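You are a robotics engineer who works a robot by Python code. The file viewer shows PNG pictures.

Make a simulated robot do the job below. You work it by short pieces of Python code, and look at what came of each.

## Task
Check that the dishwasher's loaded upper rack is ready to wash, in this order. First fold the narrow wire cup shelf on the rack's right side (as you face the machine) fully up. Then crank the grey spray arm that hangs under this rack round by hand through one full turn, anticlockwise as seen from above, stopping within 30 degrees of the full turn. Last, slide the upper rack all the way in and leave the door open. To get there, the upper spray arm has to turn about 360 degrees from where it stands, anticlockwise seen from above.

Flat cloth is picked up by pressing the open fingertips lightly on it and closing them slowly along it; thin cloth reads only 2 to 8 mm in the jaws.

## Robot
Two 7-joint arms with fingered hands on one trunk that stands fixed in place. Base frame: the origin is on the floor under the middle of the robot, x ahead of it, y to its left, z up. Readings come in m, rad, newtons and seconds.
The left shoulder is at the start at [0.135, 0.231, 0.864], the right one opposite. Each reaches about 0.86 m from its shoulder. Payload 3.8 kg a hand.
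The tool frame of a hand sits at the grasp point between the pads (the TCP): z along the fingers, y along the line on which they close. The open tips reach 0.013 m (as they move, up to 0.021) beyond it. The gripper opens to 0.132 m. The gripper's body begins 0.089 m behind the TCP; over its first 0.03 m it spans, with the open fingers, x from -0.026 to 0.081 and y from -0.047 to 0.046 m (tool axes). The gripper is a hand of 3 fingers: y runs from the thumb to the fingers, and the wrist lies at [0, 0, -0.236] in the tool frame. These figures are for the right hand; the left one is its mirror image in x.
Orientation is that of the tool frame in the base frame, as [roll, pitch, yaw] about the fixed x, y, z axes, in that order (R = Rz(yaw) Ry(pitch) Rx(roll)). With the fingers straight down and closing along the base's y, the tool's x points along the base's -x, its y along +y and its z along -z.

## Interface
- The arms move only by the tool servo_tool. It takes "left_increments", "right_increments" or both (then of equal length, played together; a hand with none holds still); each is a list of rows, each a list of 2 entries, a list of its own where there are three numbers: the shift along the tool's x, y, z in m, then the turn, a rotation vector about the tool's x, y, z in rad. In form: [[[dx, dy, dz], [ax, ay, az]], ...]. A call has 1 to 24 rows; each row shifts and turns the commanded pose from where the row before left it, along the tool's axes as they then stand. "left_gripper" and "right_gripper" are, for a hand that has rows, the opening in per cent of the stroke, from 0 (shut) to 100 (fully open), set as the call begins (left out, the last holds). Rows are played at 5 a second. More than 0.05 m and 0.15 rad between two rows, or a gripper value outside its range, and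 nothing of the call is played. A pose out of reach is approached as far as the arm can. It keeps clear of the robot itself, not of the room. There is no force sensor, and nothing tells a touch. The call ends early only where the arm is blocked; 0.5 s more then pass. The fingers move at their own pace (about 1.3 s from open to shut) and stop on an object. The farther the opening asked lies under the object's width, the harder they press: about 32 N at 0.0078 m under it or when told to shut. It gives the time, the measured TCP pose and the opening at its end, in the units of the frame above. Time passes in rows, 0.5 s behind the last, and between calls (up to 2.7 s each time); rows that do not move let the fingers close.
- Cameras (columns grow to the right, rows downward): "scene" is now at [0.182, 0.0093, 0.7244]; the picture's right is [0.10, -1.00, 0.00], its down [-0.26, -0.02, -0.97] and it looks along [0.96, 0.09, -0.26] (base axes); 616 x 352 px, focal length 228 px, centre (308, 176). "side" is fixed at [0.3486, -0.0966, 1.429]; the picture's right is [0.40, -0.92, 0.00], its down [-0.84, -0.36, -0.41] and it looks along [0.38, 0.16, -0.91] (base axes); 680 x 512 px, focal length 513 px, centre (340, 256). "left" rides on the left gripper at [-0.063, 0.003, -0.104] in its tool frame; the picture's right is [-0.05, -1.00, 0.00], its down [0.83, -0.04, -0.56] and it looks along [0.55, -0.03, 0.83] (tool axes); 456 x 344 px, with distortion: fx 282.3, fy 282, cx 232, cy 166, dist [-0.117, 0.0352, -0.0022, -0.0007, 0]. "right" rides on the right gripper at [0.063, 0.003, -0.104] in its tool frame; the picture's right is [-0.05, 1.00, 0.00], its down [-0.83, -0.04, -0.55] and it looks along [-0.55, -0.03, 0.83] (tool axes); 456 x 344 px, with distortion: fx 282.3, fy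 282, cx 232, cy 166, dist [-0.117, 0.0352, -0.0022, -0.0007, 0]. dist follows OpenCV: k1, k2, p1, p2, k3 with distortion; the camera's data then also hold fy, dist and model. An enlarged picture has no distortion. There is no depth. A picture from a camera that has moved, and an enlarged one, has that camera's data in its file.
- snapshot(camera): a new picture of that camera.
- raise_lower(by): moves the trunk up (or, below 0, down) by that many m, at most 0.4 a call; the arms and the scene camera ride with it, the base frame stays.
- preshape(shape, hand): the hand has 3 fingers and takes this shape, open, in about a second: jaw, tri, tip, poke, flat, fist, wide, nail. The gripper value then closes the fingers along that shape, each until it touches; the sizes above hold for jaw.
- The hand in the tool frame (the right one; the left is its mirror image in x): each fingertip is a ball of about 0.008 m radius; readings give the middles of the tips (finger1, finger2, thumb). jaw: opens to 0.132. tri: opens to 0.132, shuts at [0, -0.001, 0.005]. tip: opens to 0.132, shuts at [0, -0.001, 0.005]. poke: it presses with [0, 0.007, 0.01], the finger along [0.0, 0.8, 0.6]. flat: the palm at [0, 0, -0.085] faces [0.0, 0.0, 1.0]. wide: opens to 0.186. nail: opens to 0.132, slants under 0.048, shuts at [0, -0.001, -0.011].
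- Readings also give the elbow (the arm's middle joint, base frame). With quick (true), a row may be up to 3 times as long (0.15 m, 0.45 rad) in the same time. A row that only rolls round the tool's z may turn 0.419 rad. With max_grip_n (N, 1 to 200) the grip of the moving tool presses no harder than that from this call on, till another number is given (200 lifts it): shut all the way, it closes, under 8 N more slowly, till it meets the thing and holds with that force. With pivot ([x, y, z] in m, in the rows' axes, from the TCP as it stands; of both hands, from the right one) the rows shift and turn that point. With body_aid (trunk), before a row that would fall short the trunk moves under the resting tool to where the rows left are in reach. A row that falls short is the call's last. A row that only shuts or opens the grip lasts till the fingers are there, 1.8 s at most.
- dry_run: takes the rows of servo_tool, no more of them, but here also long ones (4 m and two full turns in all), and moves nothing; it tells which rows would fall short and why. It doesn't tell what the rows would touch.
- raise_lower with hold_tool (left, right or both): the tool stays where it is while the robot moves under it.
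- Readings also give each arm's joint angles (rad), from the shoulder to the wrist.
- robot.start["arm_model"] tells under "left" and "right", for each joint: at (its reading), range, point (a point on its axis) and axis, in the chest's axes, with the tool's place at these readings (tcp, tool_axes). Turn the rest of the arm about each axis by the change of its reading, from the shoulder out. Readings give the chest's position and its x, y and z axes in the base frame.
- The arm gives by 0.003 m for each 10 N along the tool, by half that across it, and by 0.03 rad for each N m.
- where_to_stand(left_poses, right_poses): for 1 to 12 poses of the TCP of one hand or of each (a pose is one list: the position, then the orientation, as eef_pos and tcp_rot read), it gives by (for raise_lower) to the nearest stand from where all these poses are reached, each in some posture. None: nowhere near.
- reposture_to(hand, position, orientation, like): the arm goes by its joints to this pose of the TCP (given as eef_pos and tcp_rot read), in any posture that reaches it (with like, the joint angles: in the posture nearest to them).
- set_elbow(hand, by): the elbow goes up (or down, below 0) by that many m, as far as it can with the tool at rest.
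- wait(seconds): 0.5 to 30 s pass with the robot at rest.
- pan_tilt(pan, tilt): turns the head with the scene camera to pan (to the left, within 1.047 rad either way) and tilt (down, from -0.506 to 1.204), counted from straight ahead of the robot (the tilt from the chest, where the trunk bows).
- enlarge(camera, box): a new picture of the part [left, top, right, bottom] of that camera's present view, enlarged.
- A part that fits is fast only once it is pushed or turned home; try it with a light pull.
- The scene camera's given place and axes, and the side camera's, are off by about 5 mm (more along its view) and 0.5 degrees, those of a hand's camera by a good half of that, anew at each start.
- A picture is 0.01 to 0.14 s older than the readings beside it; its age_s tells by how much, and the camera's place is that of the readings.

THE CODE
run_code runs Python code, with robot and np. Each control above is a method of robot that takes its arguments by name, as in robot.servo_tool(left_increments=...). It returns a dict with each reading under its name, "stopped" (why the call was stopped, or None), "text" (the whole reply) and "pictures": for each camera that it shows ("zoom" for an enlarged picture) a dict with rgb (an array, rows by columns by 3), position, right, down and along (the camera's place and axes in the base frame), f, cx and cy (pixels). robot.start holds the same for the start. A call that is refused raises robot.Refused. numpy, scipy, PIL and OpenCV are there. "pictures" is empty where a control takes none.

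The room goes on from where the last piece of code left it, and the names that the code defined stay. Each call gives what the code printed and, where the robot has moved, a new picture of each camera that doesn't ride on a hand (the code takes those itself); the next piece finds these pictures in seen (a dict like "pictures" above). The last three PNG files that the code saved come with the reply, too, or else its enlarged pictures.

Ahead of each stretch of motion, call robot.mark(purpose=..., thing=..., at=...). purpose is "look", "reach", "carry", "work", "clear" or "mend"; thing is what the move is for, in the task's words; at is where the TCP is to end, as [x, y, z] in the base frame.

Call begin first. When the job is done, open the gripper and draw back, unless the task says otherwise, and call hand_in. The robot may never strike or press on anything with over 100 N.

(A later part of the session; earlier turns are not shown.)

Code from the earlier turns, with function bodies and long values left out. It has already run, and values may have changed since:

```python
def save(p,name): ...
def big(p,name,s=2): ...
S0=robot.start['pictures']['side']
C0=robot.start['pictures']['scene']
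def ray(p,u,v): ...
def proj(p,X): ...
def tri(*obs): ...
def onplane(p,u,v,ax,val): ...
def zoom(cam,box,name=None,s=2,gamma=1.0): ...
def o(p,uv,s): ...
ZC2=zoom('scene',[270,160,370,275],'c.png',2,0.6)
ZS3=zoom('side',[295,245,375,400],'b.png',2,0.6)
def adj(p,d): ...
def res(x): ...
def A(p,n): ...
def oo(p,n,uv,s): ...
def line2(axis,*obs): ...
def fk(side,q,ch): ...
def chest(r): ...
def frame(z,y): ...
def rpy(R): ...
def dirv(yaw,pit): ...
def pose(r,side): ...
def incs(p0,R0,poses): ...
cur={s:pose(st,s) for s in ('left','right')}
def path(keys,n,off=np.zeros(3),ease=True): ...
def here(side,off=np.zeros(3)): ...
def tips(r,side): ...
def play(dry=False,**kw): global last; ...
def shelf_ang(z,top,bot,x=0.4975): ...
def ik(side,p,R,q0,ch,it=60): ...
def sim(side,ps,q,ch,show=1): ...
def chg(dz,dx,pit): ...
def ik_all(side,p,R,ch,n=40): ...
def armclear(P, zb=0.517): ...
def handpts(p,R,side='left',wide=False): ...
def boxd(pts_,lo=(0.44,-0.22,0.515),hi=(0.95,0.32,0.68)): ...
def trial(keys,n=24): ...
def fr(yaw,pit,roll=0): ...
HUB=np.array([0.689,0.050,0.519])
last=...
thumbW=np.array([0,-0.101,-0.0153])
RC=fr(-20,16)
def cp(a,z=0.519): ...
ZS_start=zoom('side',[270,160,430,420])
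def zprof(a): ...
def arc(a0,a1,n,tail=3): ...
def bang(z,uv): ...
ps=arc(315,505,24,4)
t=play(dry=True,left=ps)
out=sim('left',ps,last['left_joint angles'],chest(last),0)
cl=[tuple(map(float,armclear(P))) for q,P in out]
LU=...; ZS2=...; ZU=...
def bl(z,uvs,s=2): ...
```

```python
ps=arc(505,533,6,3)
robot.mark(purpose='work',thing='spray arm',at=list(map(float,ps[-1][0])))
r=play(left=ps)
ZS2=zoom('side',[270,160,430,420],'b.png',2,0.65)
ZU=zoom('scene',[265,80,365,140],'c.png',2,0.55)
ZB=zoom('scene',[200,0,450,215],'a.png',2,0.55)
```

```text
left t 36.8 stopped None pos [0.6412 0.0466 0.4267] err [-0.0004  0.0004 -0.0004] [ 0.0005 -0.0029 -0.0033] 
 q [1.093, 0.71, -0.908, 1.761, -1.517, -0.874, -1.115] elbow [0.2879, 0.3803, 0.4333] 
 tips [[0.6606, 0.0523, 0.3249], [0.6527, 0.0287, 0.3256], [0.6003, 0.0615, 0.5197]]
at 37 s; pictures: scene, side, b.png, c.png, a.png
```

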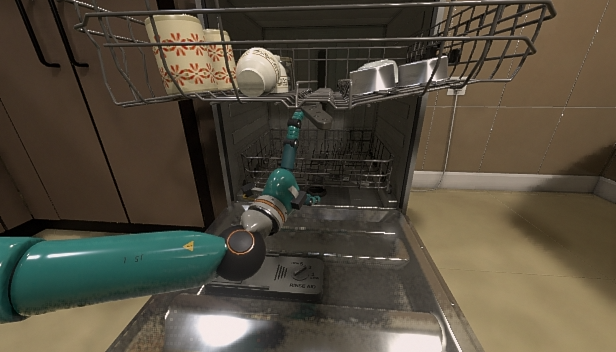

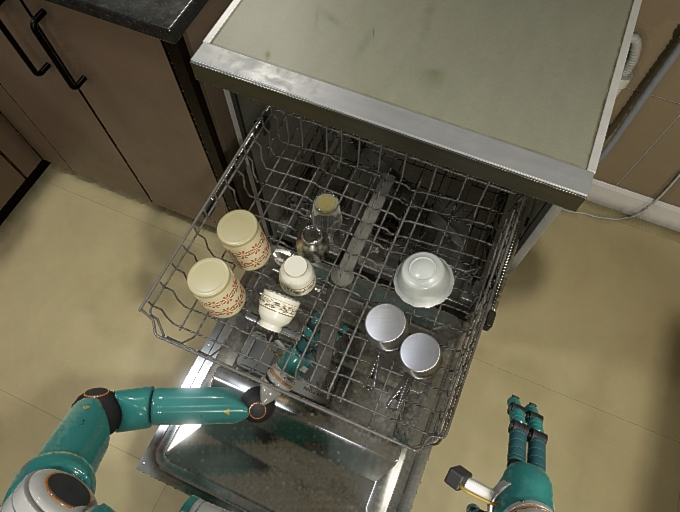

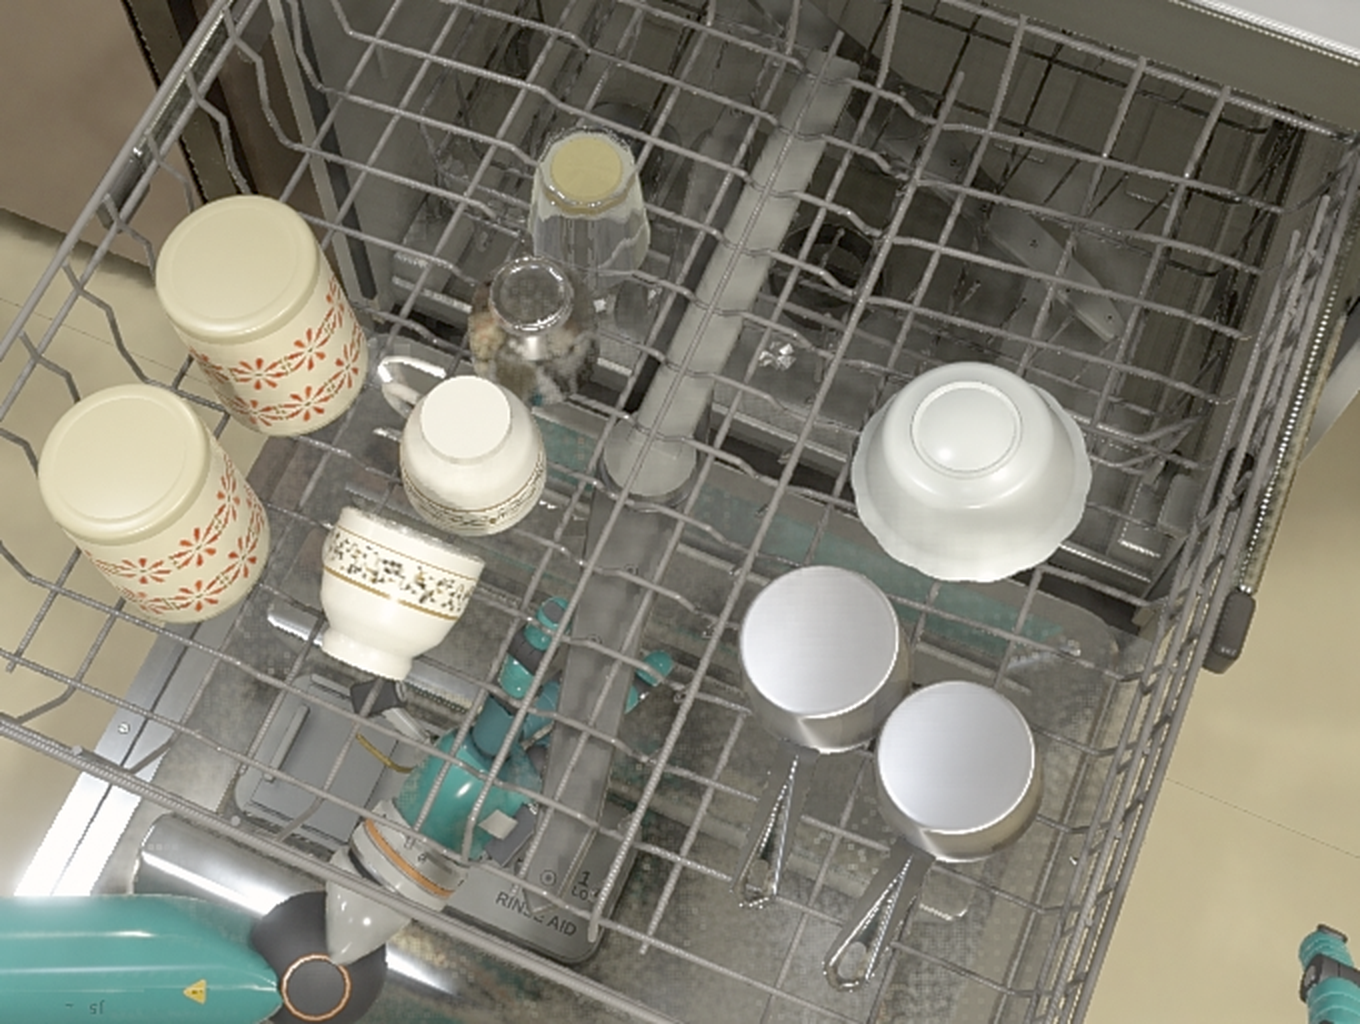

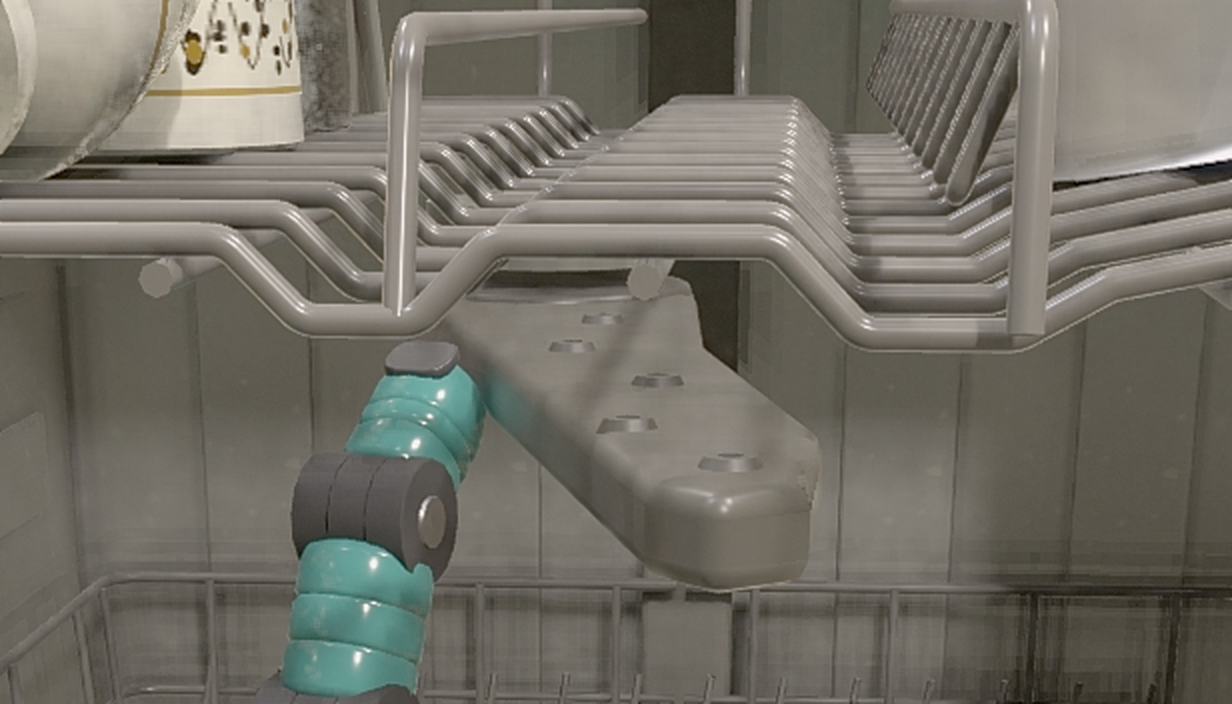

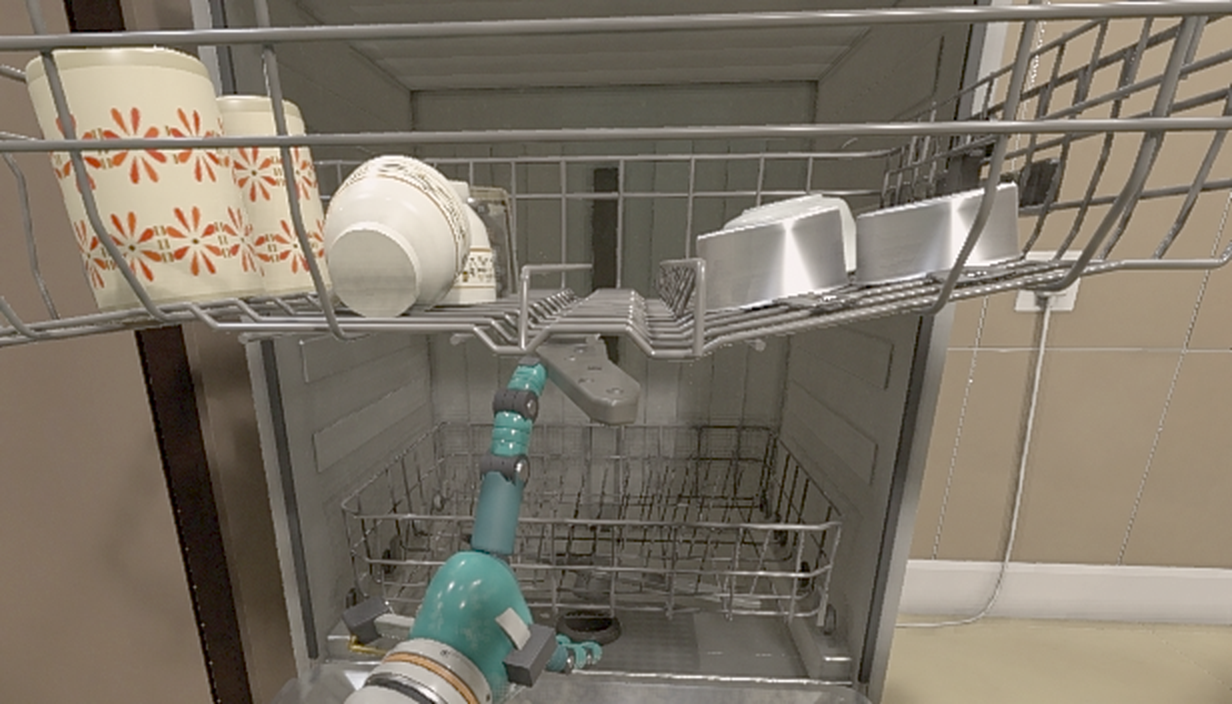

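```python
print('blade',bang(ZS2,(548,877)))
print('rear pipe top',tri(oo(ZB,'c',(606,168),2),oo(C0,'c',(321,121),1)))
print('rack rear top wire',line2(1,oo(ZB,'c',(620,157),2),oo(C0,'c',(321,137),1)))
print('lower rack front top',line2(1,oo(ZB,'c',(590,521),2),oo(ZC2,'c',(600,512),2)))
print('lower rack corner',tri(oo(ZB,'c',(838,523),2),oo(LU,'l',(243,298),2)))
print('panel lower edge',onplane(*oo(S0,'s',(582,210),1),0,0.803), onplane(*oo(C0,'c',(320,82),1),0,0.803))
chn=chest(last)
def RPp(pit,yaw=0): return frame(dirv(yaw,pit),[np.cos(np.radians(yaw)),np.sin(np.radians(yaw)),0])
YP=-0.03
for pit0 in (-55,-60):
    keys=[cur['right'],([0.41,-0.12,0.70],RPp(pit0)),([0.40,YP,0.64],RPp(pit0)),([0.60,YP,0.64],RPp(-55)),([0.85,YP,0.64],RPp(-50))]
    ps=path(keys,24,ease=False);print(play(dry=True,right=ps).split('\n')[0]);_=sim('right',ps,last['right_joint angles'],chn,2)
```

```text
blade (array([0.4901, 0.0139, 0.5268]), np.float64(190.28710077416105))
rear pipe top (array([1.3876, 0.0538, 0.6962]), [0.0004, 0.0004])
rack rear top wire [0.9193 0.657 ]
lower rack front top [0.7062 0.4013]
lower rack corner (array([ 0.9022, -0.1961,  0.3421]), [0.0021, 0.0021])
panel lower edge [ 0.803  -0.2566  0.8147] [0.803  0.0348 0.8068]
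right hand would fall short: row 3, 4, 5, 6, 7, 8, 9 (row 3: joint 4, 6 at its end (1 is at the shoulder); short by 0.004 m and 0.017 rad; another posture of the arm reaches the last pose; with body_aid the robot looks for a place from which the rows are in reach)
0 [ 0.448 -0.235  0.733] e 0.0000 [ 2.24  1.61 -0.31  2.41  1.97 -1.96  1.44] elb [ 0.339 -0.504  0.782] wr [ 0.334 -0.25   0.94 ]
2 [ 0.428 -0.186  0.723] e 0.0019 [ 2.5   1.39 -0.53  2.51  1.99 -2.01  1.74] elb [ 0.393 -0.455  0.808] wr [ 0.306 -0.195  0.926]
4 [ 0.413 -0.136  0.706] e 0.0162 [ 2.7   1.15 -0.78  2.51  1.95 -2.01  1.98] elb [ 0.433 -0.385  0.845] wr [ 0.293 -0.131  0.916]
6 [ 0.405 -0.077  0.675] e 0.0127 [ 2.73  0.86 -0.95  2.51  1.82 -2.01  2.23] elb [ 0.466 -0.297  0.85 ] wr [ 0.277 -0.067  0.878]
8 [ 0.4  -0.03  0.64] e 0.0013 [ 2.69  0.67 -1.07  2.51  1.67 -2.01  2.38] elb [ 0.482 -0.235  0.83 ] wr [ 0.265 -0.029  0.835]
10 [ 0.429 -0.03   0.64 ] e 0.0000 [ 2.63  0.74 -1.08  2.48  1.58 -2.    2.25] elb [ 0.485 -0.259  0.816] wr [ 0.294 -0.03   0.834]
12 [ 0.502 -0.03   0.64 ] e 0.0000 [ 2.54  0.86 -1.11  2.33  1.39 -1.94  1.94] elb [ 0.485 -0.301  0.792] wr [ 0.366 -0.03   0.834]
14 [ 0.582 -0.03   0.64 ] e 0.0000 [ 2.49  0.92 -1.15  2.12  1.25 -1.83  1.66] elb [ 0.483 -0.322  0.778] wr [ 0.446 -0.03   0.834]
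16 [ 0.644 -0.03   0.64 ] e 0.0000 [ 2.47  0.92 -1.18  1.93  1.17 -1.73  1.48] elb [ 0.484 -0.322  0.771] wr [ 0.505 -0.03   0.832]
18 [ 0.704 -0.03   0.64 ] e 0.0000 [ 2.46  0.89 -1.2   1.73  1.11 -1.63  1.33] elb [ 0.487 -0.313  0.767] wr [ 0.561 -0.03   0.829]
20 [ 0.763 -0.03   0.64 ] e 0.0000 [ 2.46  0.83 -1.22  1.49  1.07 -1.52  1.18] elb [ 0.492 -0.295  0.763] wr [ 0.617 -0.03   0.826]
22 [ 0.821 -0.03   0.64 ] e 0.0000 [ 2.47  0.73 -1.24  1.21  1.05 -1.41  1.02] elb [ 0.497 -0.265  0.761] wr [ 0.671 -0.03   0.823]
23 [ 0.85 -0.03  0.64] e 0.0000 [ 2.48  0.67 -1.24  1.04  1.04 -1.34  0.93] elb [ 0.498 -0.244  0.761] wr [ 0.698 -0.03   0.821]
right hand would fall short: row 4, 5, 6, 7, 8 (row 4: joint 4, 6 at its end (1 is at the shoulder); short by 0.01 m and 0.017 rad; another posture of the arm reaches the last pose; with body_aid the robot looks for a place from which the rows are in reach)
0 [ 0.448 -0.233  0.733] e 0.0001 [ 2.25  1.58 -0.32  2.4   1.98 -1.98  1.45] elb [ 0.345 -0.501  0.782] wr [ 0.337 -0.248  0.941]
2 [ 0.426 -0.181  0.721] e 0.0000 [ 2.52  1.37 -0.57  2.49  2.01 -2.    1.76] elb [ 0.397 -0.45   0.811] wr [ 0.312 -0.189  0.928]
4 [ 0.412 -0.129  0.703] e 0.0036 [ 2.65  1.12 -0.75  2.51  1.97 -2.01  2.01] elb [ 0.441 -0.379  0.836] wr [ 0.297 -0.128  0.911]
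6 [ 0.403 -0.066  0.667] e 0.0000 [ 2.65  0.84 -0.91  2.51  1.82 -2.01  2.24] elb [ 0.476 -0.293  0.829] wr [ 0.285 -0.066  0.872]
8 [ 0.4  -0.03  0.64] e 0.0002 [ 2.64  0.7  -1.03  2.48  1.71 -1.99  2.32] elb [ 0.485 -0.248  0.818] wr [ 0.281 -0.03   0.844]
10 [ 0.435 -0.03   0.64 ] e 0.0000 [ 2.59  0.76 -1.05  2.43  1.59 -1.99  2.18] elb [ 0.487 -0.269  0.805] wr [ 0.311 -0.03   0.841]
12 [ 0.505 -0.03   0.64 ] e 0.0000 [ 2.52  0.86 -1.08  2.3   1.4  -1.95  1.9 ] elb [ 0.486 -0.303  0.785] wr [ 0.376 -0.03   0.838]
14 [ 0.581 -0.03   0.64 ] e 0.0000 [ 2.47  0.91 -1.12  2.11  1.25 -1.85  1.65] elb [ 0.484 -0.32   0.773] wr [ 0.447 -0.03   0.835]
16 [ 0.641 -0.03   0.64 ] e 0.0000 [ 2.45  0.91 -1.15  1.94  1.16 -1.75  1.48] elb [ 0.485 -0.321  0.767] wr [ 0.503 -0.03   0.832]
18 [ 0.701 -0.03   0.64 ] e 0.0000 [ 2.45  0.88 -1.18  1.74  1.1  -1.65  1.33] elb [ 0.488 -0.313  0.763] wr [ 0.558 -0.03   0.829]
20 [ 0.76 -0.03  0.64] e 0.0000 [ 2.45  0.83 -1.2   1.51  1.06 -1.54  1.18] elb [ 0.492 -0.295  0.76 ] wr [ 0.614 -0.03   0.826]
22 [ 0.82 -0.03  0.64] e 0.0000 [ 2.46  0.73 -1.22  1.22  1.03 -1.42  1.02] elb [ 0.497 -0.265  0.758] wr [ 0.67  -0.03   0.823]
23 [ 0.85 -0.03  0.64] e 0.0000 [ 2.48  0.67 -1.22  1.04  1.03 -1.35  0.92] elb [ 0.499 -0.244  0.758] wr [ 0.698 -0.03   0.821]
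at 37 s; pictures: scene, side
```

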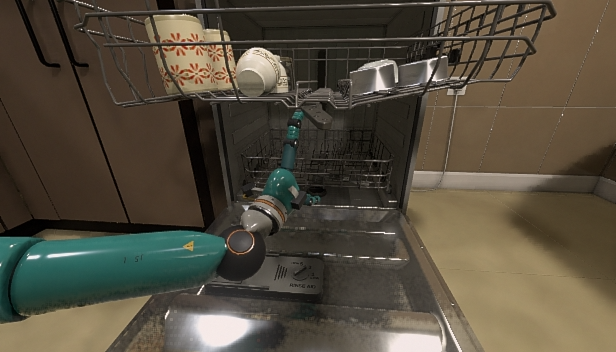

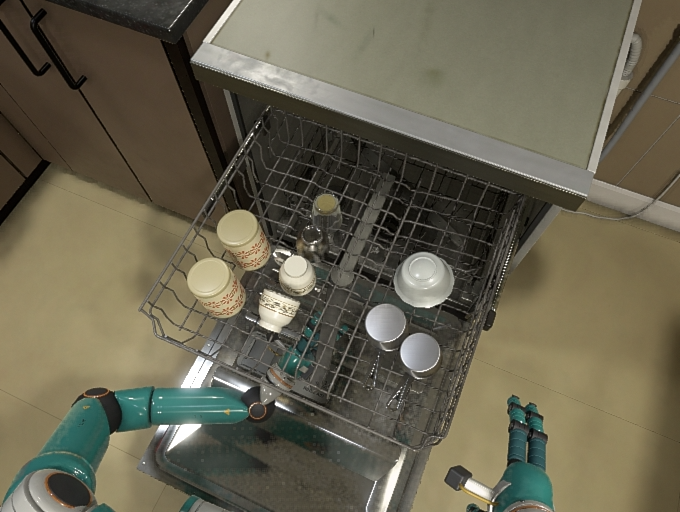

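```python
tipC=np.array([0,0.008,0.005])
t0,_R=here('left',thumbW)
psL=path([(t0,RC),(t0+[-0.004,0.018,-0.02],RC),([0.56,0.16,0.46],RC),([0.50,0.30,0.45],fr(-20,8))],12,thumbW)
tL=play(dry=True,left=psL);print(tL)
YP=-0.015
keys=[here('right',tipC),([0.445,-0.13,0.725],RPp(-65)),([0.415,-0.035,0.69],RPp(-65)),([0.413,YP,0.647],RPp(-64))]
psR=path(keys,14,tipC);tR=play(dry=True,right=psR);print(tR)
ps2=path([(psR[-1][0]+psR[-1][1]@tipC,psR[-1][1]),([0.50,YP,0.646],RPp(-60)),([0.80,YP,0.646],RPp(-36)),([0.89,YP,0.646],RPp(-33))],10,tipC)
print(play(dry=True,right=psR+ps2))
_=sim('right',psR+ps2,last['right_joint angles'],chn,2)
if 'every row' in tL and 'every row' in tR:
    robot.mark(purpose='clear',thing='spray arm',at=list(map(float,psL[-1][0])))
    r=play(left=psL)
    robot.mark(purpose='reach',thing='upper rack',at=list(map(float,psR[-1][0])))
    r=play(right=psR,right_gripper=0);print(r['right_fingertips'],r['right_opening'])
    big(robot.snapshot(camera='right')['pictures']['right'],'r.png')
    ZU=zoom('scene',[245,0,405,140],'c.png',2,0.6)
```

```text
every row is in reach
left fingertips at the last pose, as now bent (base frame): [[0.534, 0.301, 0.249], [0.525, 0.278, 0.249], [0.5, 0.301, 0.45]]
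every row is in reach
right fingertips at the last pose, as now bent (base frame): [[0.472, -0.003, 0.676], [0.472, -0.027, 0.676], [0.337, -0.015, 0.612]]
every row is in reach
right fingertips at the last pose, as now bent (base frame): [[0.925, -0.002, 0.702], [0.925, -0.026, 0.702], [0.843, -0.014, 0.578]]
0 [ 0.46  -0.252  0.735] e 0.0000 [ 2.15  1.69 -0.29  2.35  1.96 -1.91  1.31] elb [ 0.314 -0.518  0.781] wr [ 0.351 -0.27   0.944]
2 [ 0.454 -0.213  0.734] e 0.0000 [ 2.37  1.49 -0.46  2.38  1.96 -2.01  1.52] elb [ 0.372 -0.48   0.79 ] wr [ 0.348 -0.225  0.945]
4 [ 0.444 -0.168  0.73 ] e 0.0001 [ 2.56  1.32 -0.67  2.38  1.97 -2.01  1.7 ] elb [ 0.408 -0.437  0.817] wr [ 0.342 -0.173  0.943]
6 [ 0.433 -0.122  0.725] e 0.0000 [ 2.67  1.14 -0.8   2.36  1.96 -2.01  1.87] elb [ 0.437 -0.384  0.838] wr [ 0.334 -0.122  0.939]
8 [ 0.416 -0.07   0.711] e 0.0000 [ 2.73  0.95 -0.9   2.35  1.93 -1.97  2.04] elb [ 0.458 -0.324  0.853] wr [ 0.316 -0.07   0.925]
10 [ 0.405 -0.032  0.688] e 0.0000 [ 2.74  0.8  -0.98  2.34  1.86 -1.93  2.15] elb [ 0.469 -0.277  0.853] wr [ 0.305 -0.032  0.902]
12 [ 0.404 -0.017  0.654] e 0.0000 [ 2.71  0.74 -1.06  2.37  1.77 -1.9   2.22] elb [ 0.477 -0.256  0.839] wr [ 0.301 -0.017  0.867]
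14 [ 0.425 -0.015  0.648] e 0.0000 [ 2.67  0.76 -1.09  2.36  1.69 -1.9   2.16] elb [ 0.48  -0.264  0.829] wr [ 0.317 -0.015  0.858]
16 [ 0.533 -0.015  0.646] e 0.0001 [ 2.58  0.86 -1.17  2.19  1.38 -1.86  1.82] elb [ 0.483 -0.3    0.801] wr [ 0.403 -0.015  0.843]
18 [ 0.65  -0.015  0.644] e 0.0001 [ 2.52  0.89 -1.27  1.97  1.07 -1.7   1.56] elb [ 0.485 -0.312  0.782] wr [ 0.489 -0.015  0.818]
20 [ 0.77  -0.015  0.643] e 0.0001 [ 2.47  0.84 -1.34  1.65  0.82 -1.44  1.39] elb [ 0.491 -0.299  0.763] wr [ 0.582 -0.015  0.787]
22 [ 0.866 -0.015  0.642] e 0.0000 [ 2.45  0.72 -1.37  1.24  0.76 -1.19  1.22] elb [ 0.499 -0.26   0.75 ] wr [ 0.669 -0.015  0.773]
23 [ 0.881 -0.015  0.642] e 0.0000 [ 2.45  0.68 -1.37  1.15  0.76 -1.15  1.18] elb [ 0.5   -0.25   0.748] wr [ 0.683 -0.015  0.771]
left t 39.7 stopped None pos [0.5271 0.2914 0.3535] err [-0.0003  0.0014  0.0014] [ 0.0052  0.0031 -0.0004] 
 q [0.681, 1.285, -0.956, 1.826, -1.752, -1.147, -0.518] elbow [0.2012, 0.5293, 0.5491] 
 tips [[0.5337, 0.3022, 0.2505], [0.5257, 0.2786, 0.251], [0.4982, 0.3017, 0.4515]]
right t 42.9 stopped None pos [ 0.4016 -0.0151  0.6534] err [-0.002  -0.0001  0.0054] [-0.0228  0.0054  0.007 ] 
 q [2.742, 0.738, -1.089, 2.388, 1.756, -1.878, 2.246] elbow [0.4713, -0.2523, 0.8462] 
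 tips [[0.4388, -0.0034, 0.6667], [0.4416, -0.0274, 0.6688], [0.368, -0.0148, 0.6305]]
[[0.0119, 0.0391, 0.0053], [-0.012, 0.0427, 0.0046], [0.0, -0.0404, 0.0049]] 0.0635
at 43 s; pictures: scene, side, r.png, c.png
```

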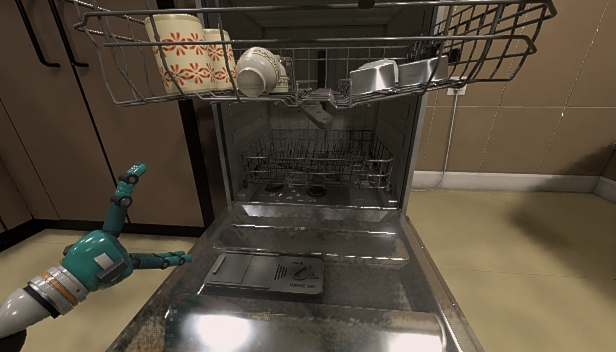

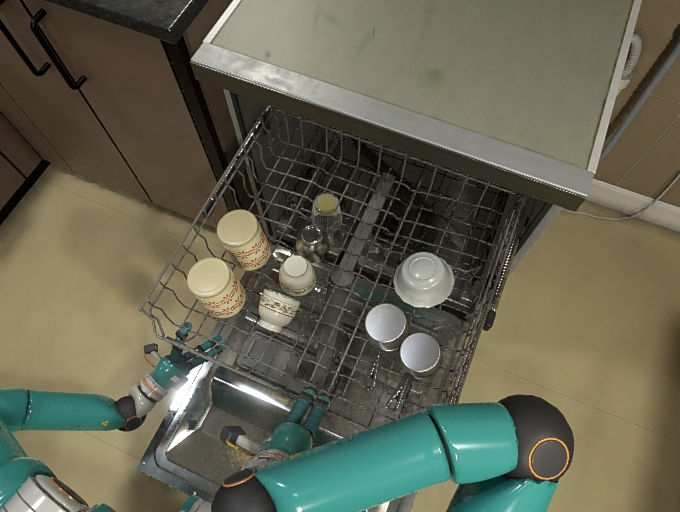

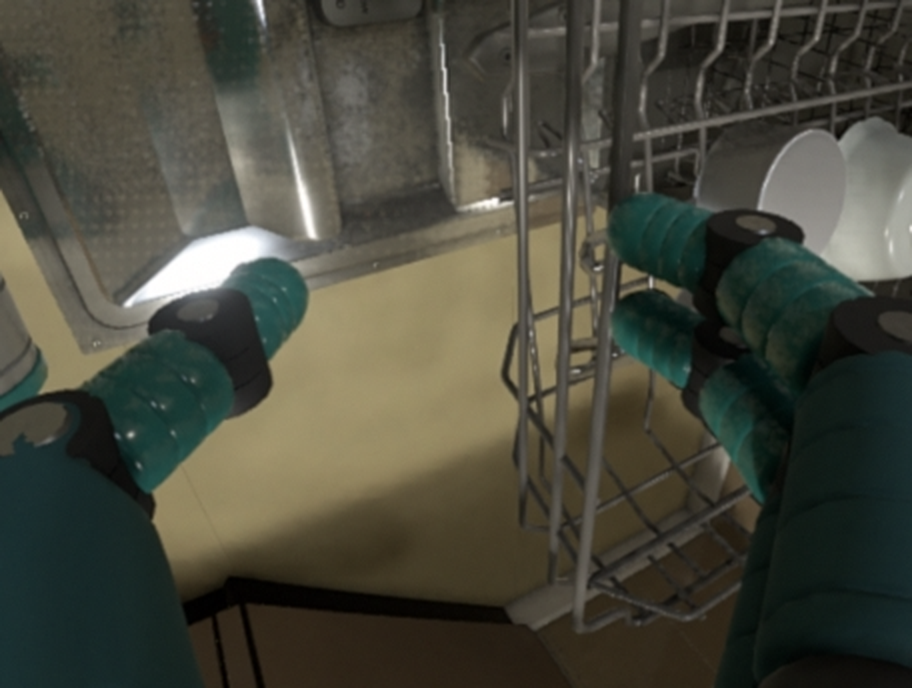

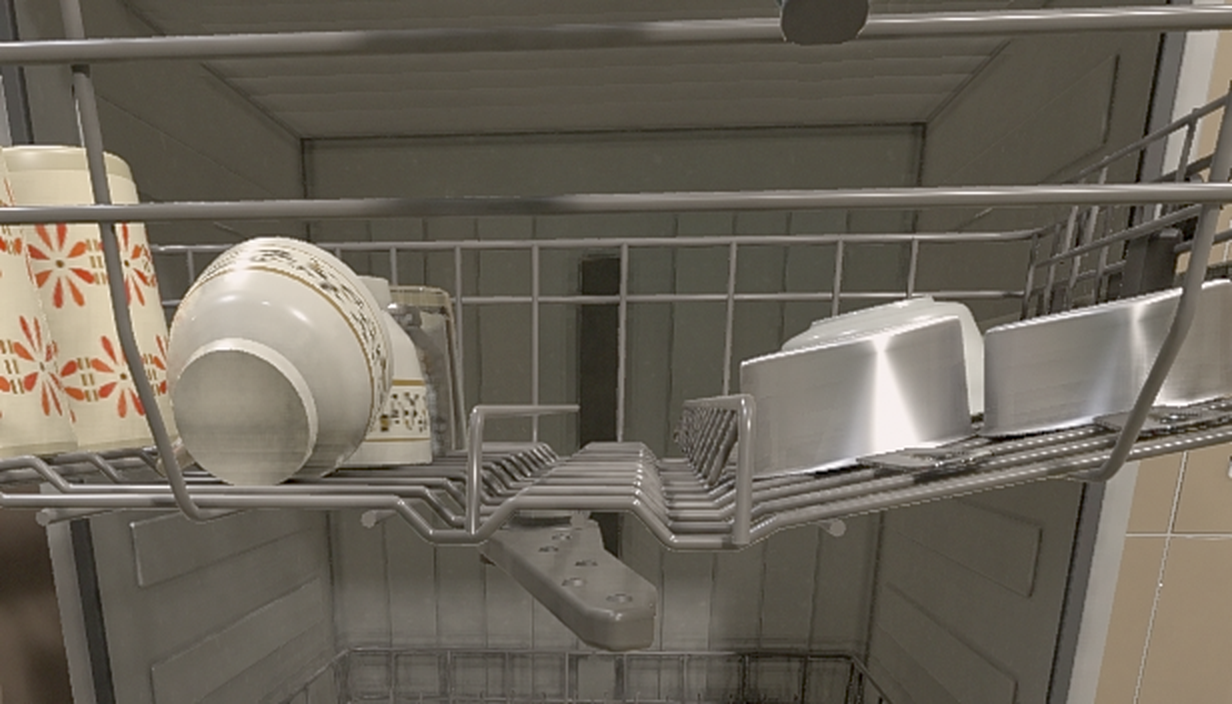

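```python
p,R=cur['right']
ps=[(p+[-0.002,0,0.008],R),(p+[-0.005,0,0.015],R)]+[(p+[-0.006,0,0.017],R)]*3
robot.mark(purpose='mend',thing='upper rack',at=list(map(float,ps[-1][0])))
r=play(right=ps,right_gripper=0);print(r['right_fingertips'],r['right_opening'])
big(robot.snapshot(camera='right')['pictures']['right'],'r.png')
```

```text
right t 44.9 stopped None pos [ 0.3968 -0.0142  0.6655] err [-0.0008  0.0008  0.0005] [-0.0028  0.001   0.0025] 
 q [2.763, 0.737, -1.063, 2.361, 1.806, -1.885, 2.232] elbow [0.4708, -0.2535, 0.8526] 
 tips [[0.4389, -0.0027, 0.6804], [0.4395, -0.0262, 0.6806], [0.3876, -0.0147, 0.6564]]
[[0.0116, 0.0443, 0.0052], [-0.0119, 0.045, 0.0053], [-0.0005, -0.0123, 0.0041]] 0.0405
at 45 s; pictures: scene, side, r.png
```

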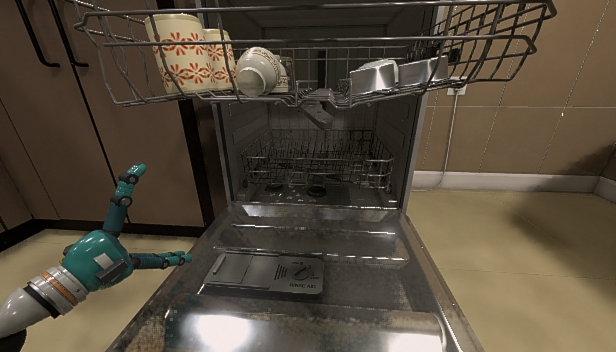

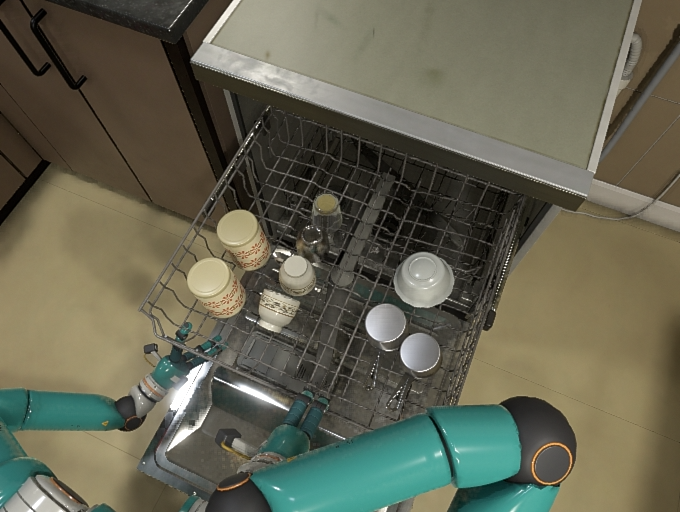

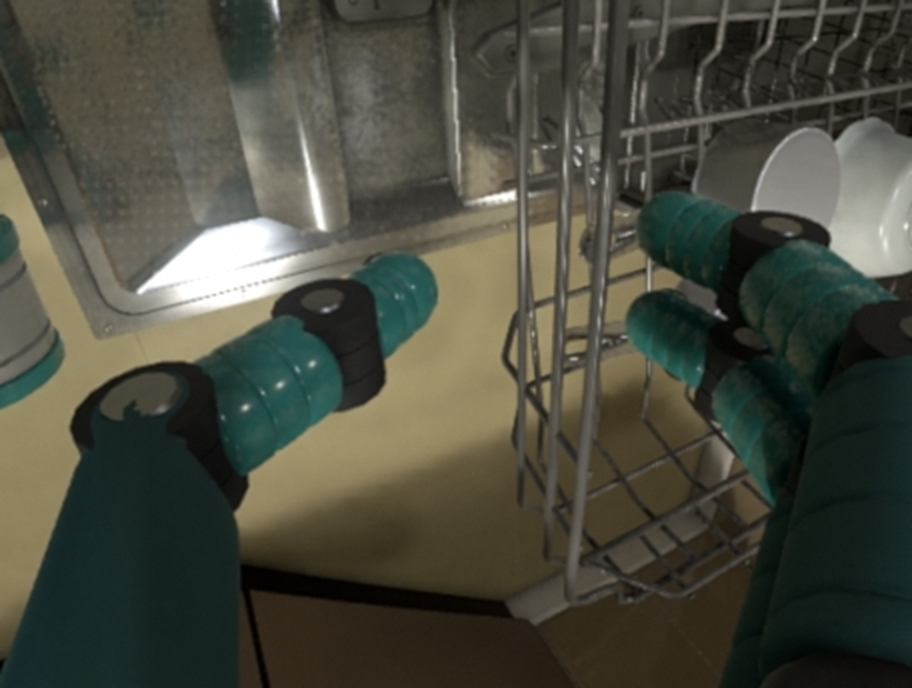

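```python
p,R=cur['right']
ps=path([(p,R),(p+[-0.018,0,-0.002],R)],5)
t=play(dry=True,right=ps);print(t)
robot.mark(purpose='mend',thing='upper rack',at=list(map(float,ps[-1][0])))
r=play(right=ps,right_gripper=12);print(r['right_fingertips'],r['right_opening'])
big(robot.snapshot(camera='right')['pictures']['right'],'r.png')
```

```text
every row is in reach
right fingertips at the last pose, as now bent (base frame): [[0.403, -0.003, 0.669], [0.403, -0.027, 0.669], [0.376, -0.015, 0.657]]
right t 48.4 stopped None pos [ 0.3785 -0.015   0.6633] err [-0.0011  0.      0.0003] [-0.0028  0.001   0.0025] 
 q [2.791, 0.705, -1.054, 2.393, 1.848, -1.876, 2.306] elbow [0.4654, -0.2443, 0.862] 
 tips [[0.3954, -0.0036, 0.6664], [0.3956, -0.0273, 0.6653], [0.3652, -0.0149, 0.6519]]
[[0.0114, 0.0165, 0.0047], [-0.0123, 0.0163, 0.0057], [0.0001, -0.017, 0.0044]] 0.0165
at 48 s; pictures: scene, side, r.png
```

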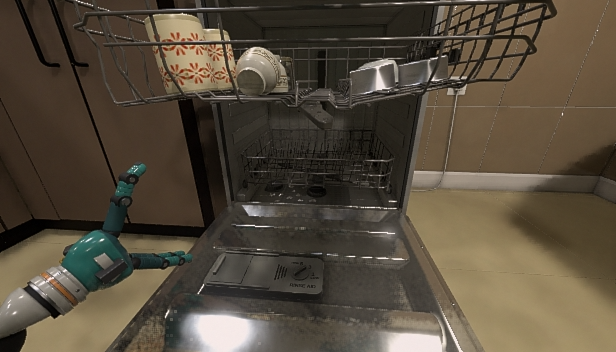

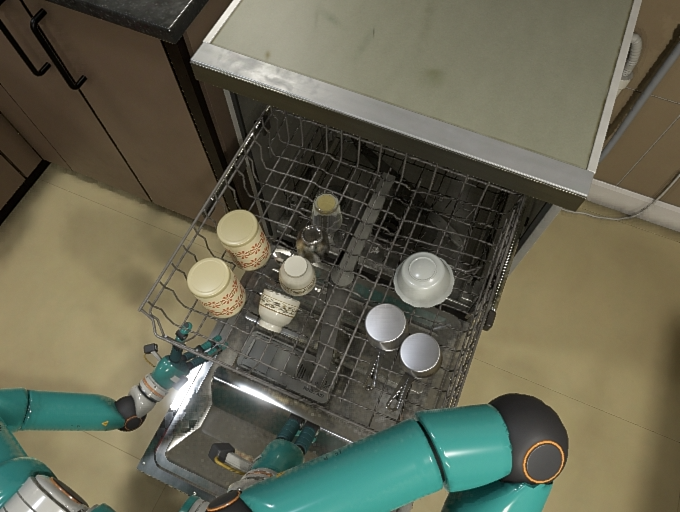

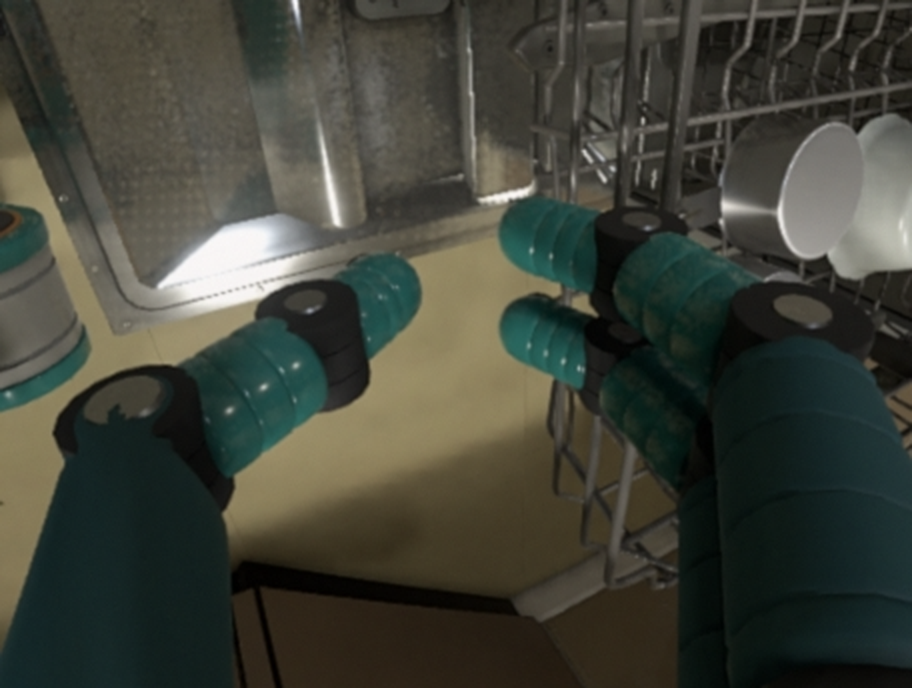

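```python
tipC=np.array([0,0.0165,0.005])
keys=[here('right',tipC),([0.422,YP,0.645],RPp(-62)),([0.50,YP,0.645],RPp(-57)),([0.70,YP,0.645],RPp(-41)),([0.78,YP,0.645],RPp(-36))]
def path2(keys,v,off):
    dense=path(keys,400,off,ease=False);t=np.cumsum(v)/np.sum(v);return [dense[min(399,int(round(a*400))-1)] for a in t]
v=[0.45,0.6,0.6,0.5,0.6,0.8]+[1]*14+[0.85,0.65,0.45,0.25]
ps=path2(keys,v,tipC);print(np.array([p+R@tipC for p,R in ps])[:,[0,2]].T.round(3))
t=play(dry=True,right=ps);print(t)
if 'every row' in t:
    robot.mark(purpose='work',thing='upper rack',at=list(map(float,ps[-1][0])))
    r=play(right=ps);print(r['right_fingertips'],r['right_opening'])
    RR=robot.snapshot(camera='right')['pictures']['right'];big(RR,'r.png')
    ZU=zoom('scene',[210,0,450,140],'c.png',2,0.6)
```

```text
[[0.403 0.412 0.422 0.432 0.444 0.46  0.481 0.501 0.521 0.54  0.56  0.579 0.599 0.618 0.637 0.656 0.676 0.695 0.715 0.735 0.753 0.766 0.775 0.78 ]
 [0.658 0.649 0.645 0.645 0.645 0.645 0.645 0.645 0.645 0.645 0.645 0.645 0.645 0.645 0.645 0.645 0.645 0.645 0.645 0.645 0.645 0.645 0.645 0.645]]
every row is in reach
right fingertips at the last pose, as now bent (base frame): [[0.779, -0.002, 0.645], [0.779, -0.026, 0.645], [0.759, -0.014, 0.619]]
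right t 53.6 stopped None pos [ 0.7658 -0.0132  0.6343] err [-0.0005  0.0018 -0.0003] [0.0009 0.0055 0.0022] 
 q [2.512, 0.857, -1.431, 1.691, 0.817, -1.407, 1.466] elbow [0.4889, -0.3016, 0.7706] 
 tips [[0.7799, -0.0016, 0.6437], [0.7803, -0.0258, 0.6432], [0.7594, -0.013, 0.618]]
[[0.0116, 0.0159, 0.0059], [-0.0126, 0.0158, 0.0064], [0.0001, -0.017, 0.0044]] 0.0155
at 54 s; pictures: scene, side, r.png, c.png
```

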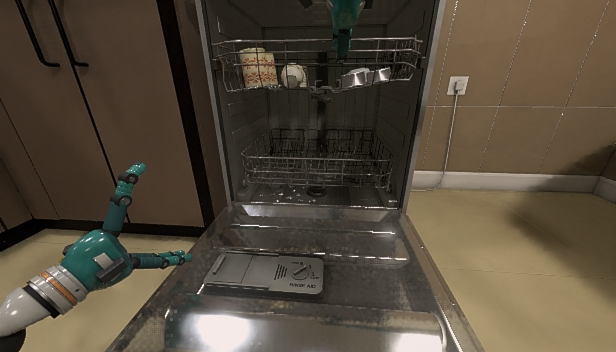

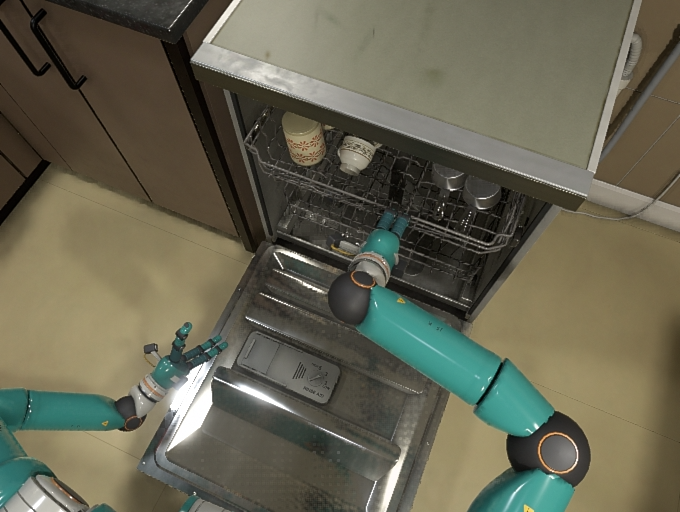

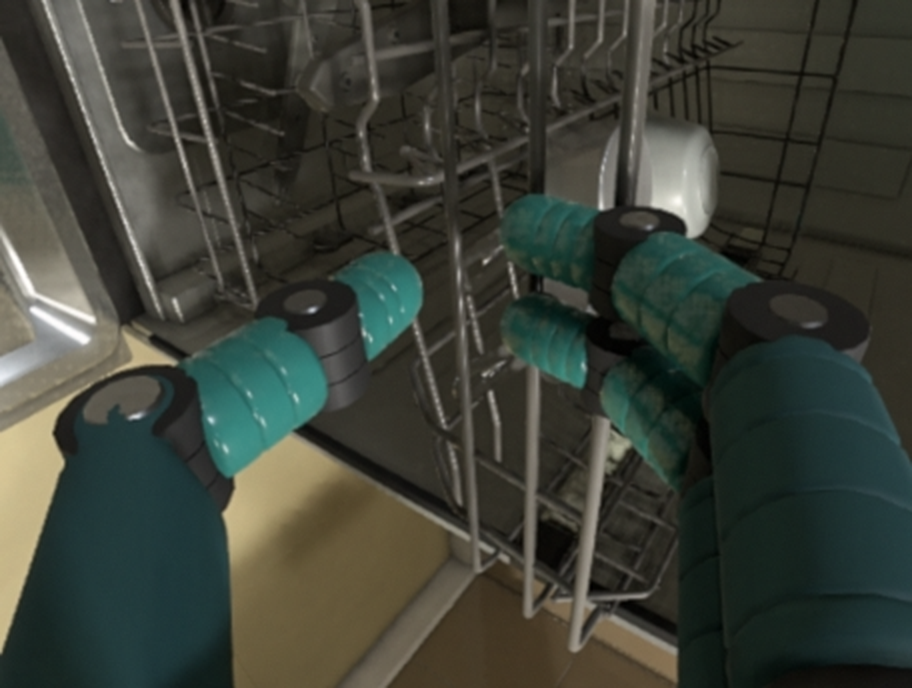

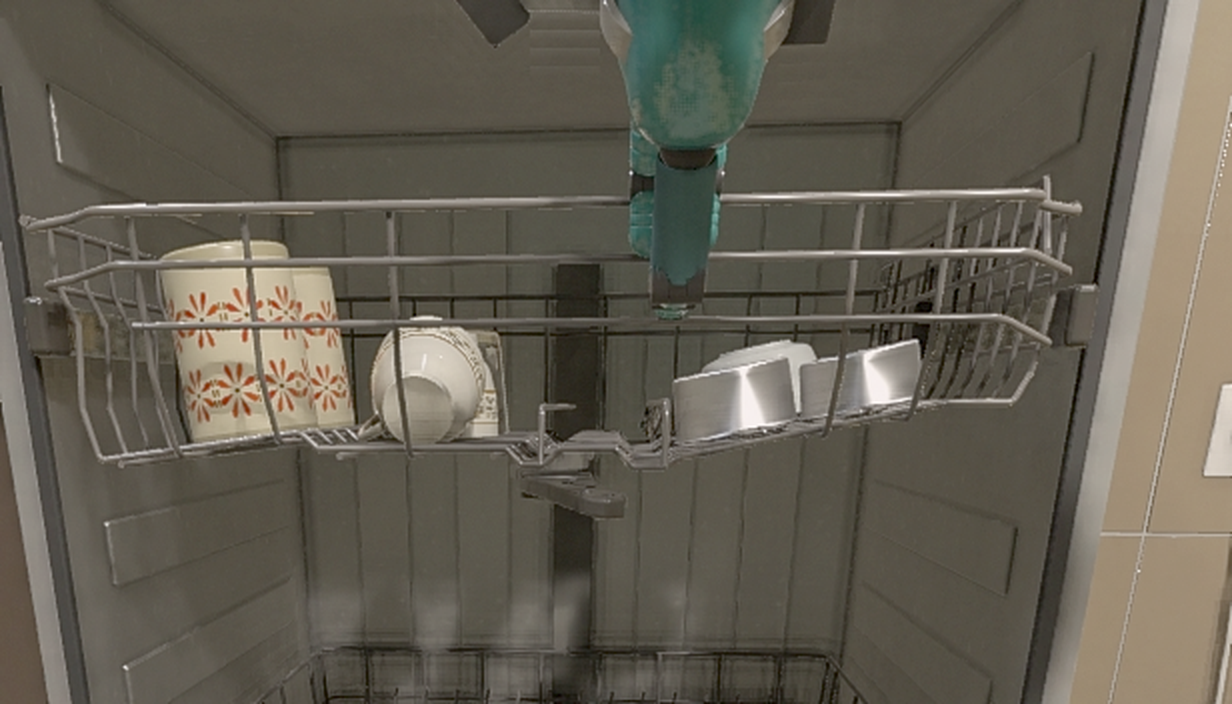

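```python
print('upper front top',line2(1,oo(ZU,'c',(560,201),2),oo(RR,'r',(637,100),2)))
print('lower front top',line2(1,oo(ZB,'c',(590,521),2),oo(RR,'r',(213,200),2)))
print('back wall top',line2(1,oo(ZU,'c',(590,130),2),oo(C0,'c',(321,100),1)), 'back corners',onplane(*oo(ZU,'c',(278,138),2),0,1.39),onplane(*oo(ZU,'c',(900,123),2),0,1.39))
keys=[here('right',tipC),([0.85,YP,0.645],RPp(-33))]
ps=path(keys,8,tipC)
robot.mark(purpose='work',thing='upper rack',at=list(map(float,ps[-1][0])))
r=play(right=ps);print(r['right_fingertips'],r['right_opening'])
RR=robot.snapshot(camera='right')['pictures']['right'];big(RR,'r.png')
ZU=zoom('scene',[210,0,450,140],'c.png',2,0.6)
ZS6=zoom('side',[225,90,545,300],'b.png',2,0.6)
```

```text
upper front top [0.7904 0.6576]
lower front top [0.8715 0.3455]
back wall top [1.4211 0.8012] back corners [1.39  0.326 0.795] [ 1.39   -0.2247  0.7953]
right t 55.7 stopped None pos [ 0.8348 -0.0136  0.6336] err [-0.002   0.0014 -0.0003] [0.0042 0.0032 0.0027] 
 q [2.468, 0.773, -1.436, 1.408, 0.747, -1.236, 1.349] elbow [0.4947, -0.2774, 0.7609] 
 tips [[0.8477, -0.0023, 0.6441], [0.8474, -0.0252, 0.6437], [0.8292, -0.0134, 0.617]]
[[0.0113, 0.0158, 0.0051], [-0.0116, 0.0154, 0.005], [0.0001, -0.017, 0.0044]] 0.0167
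at 56 s; pictures: scene, side, r.png, c.png, b.png
```

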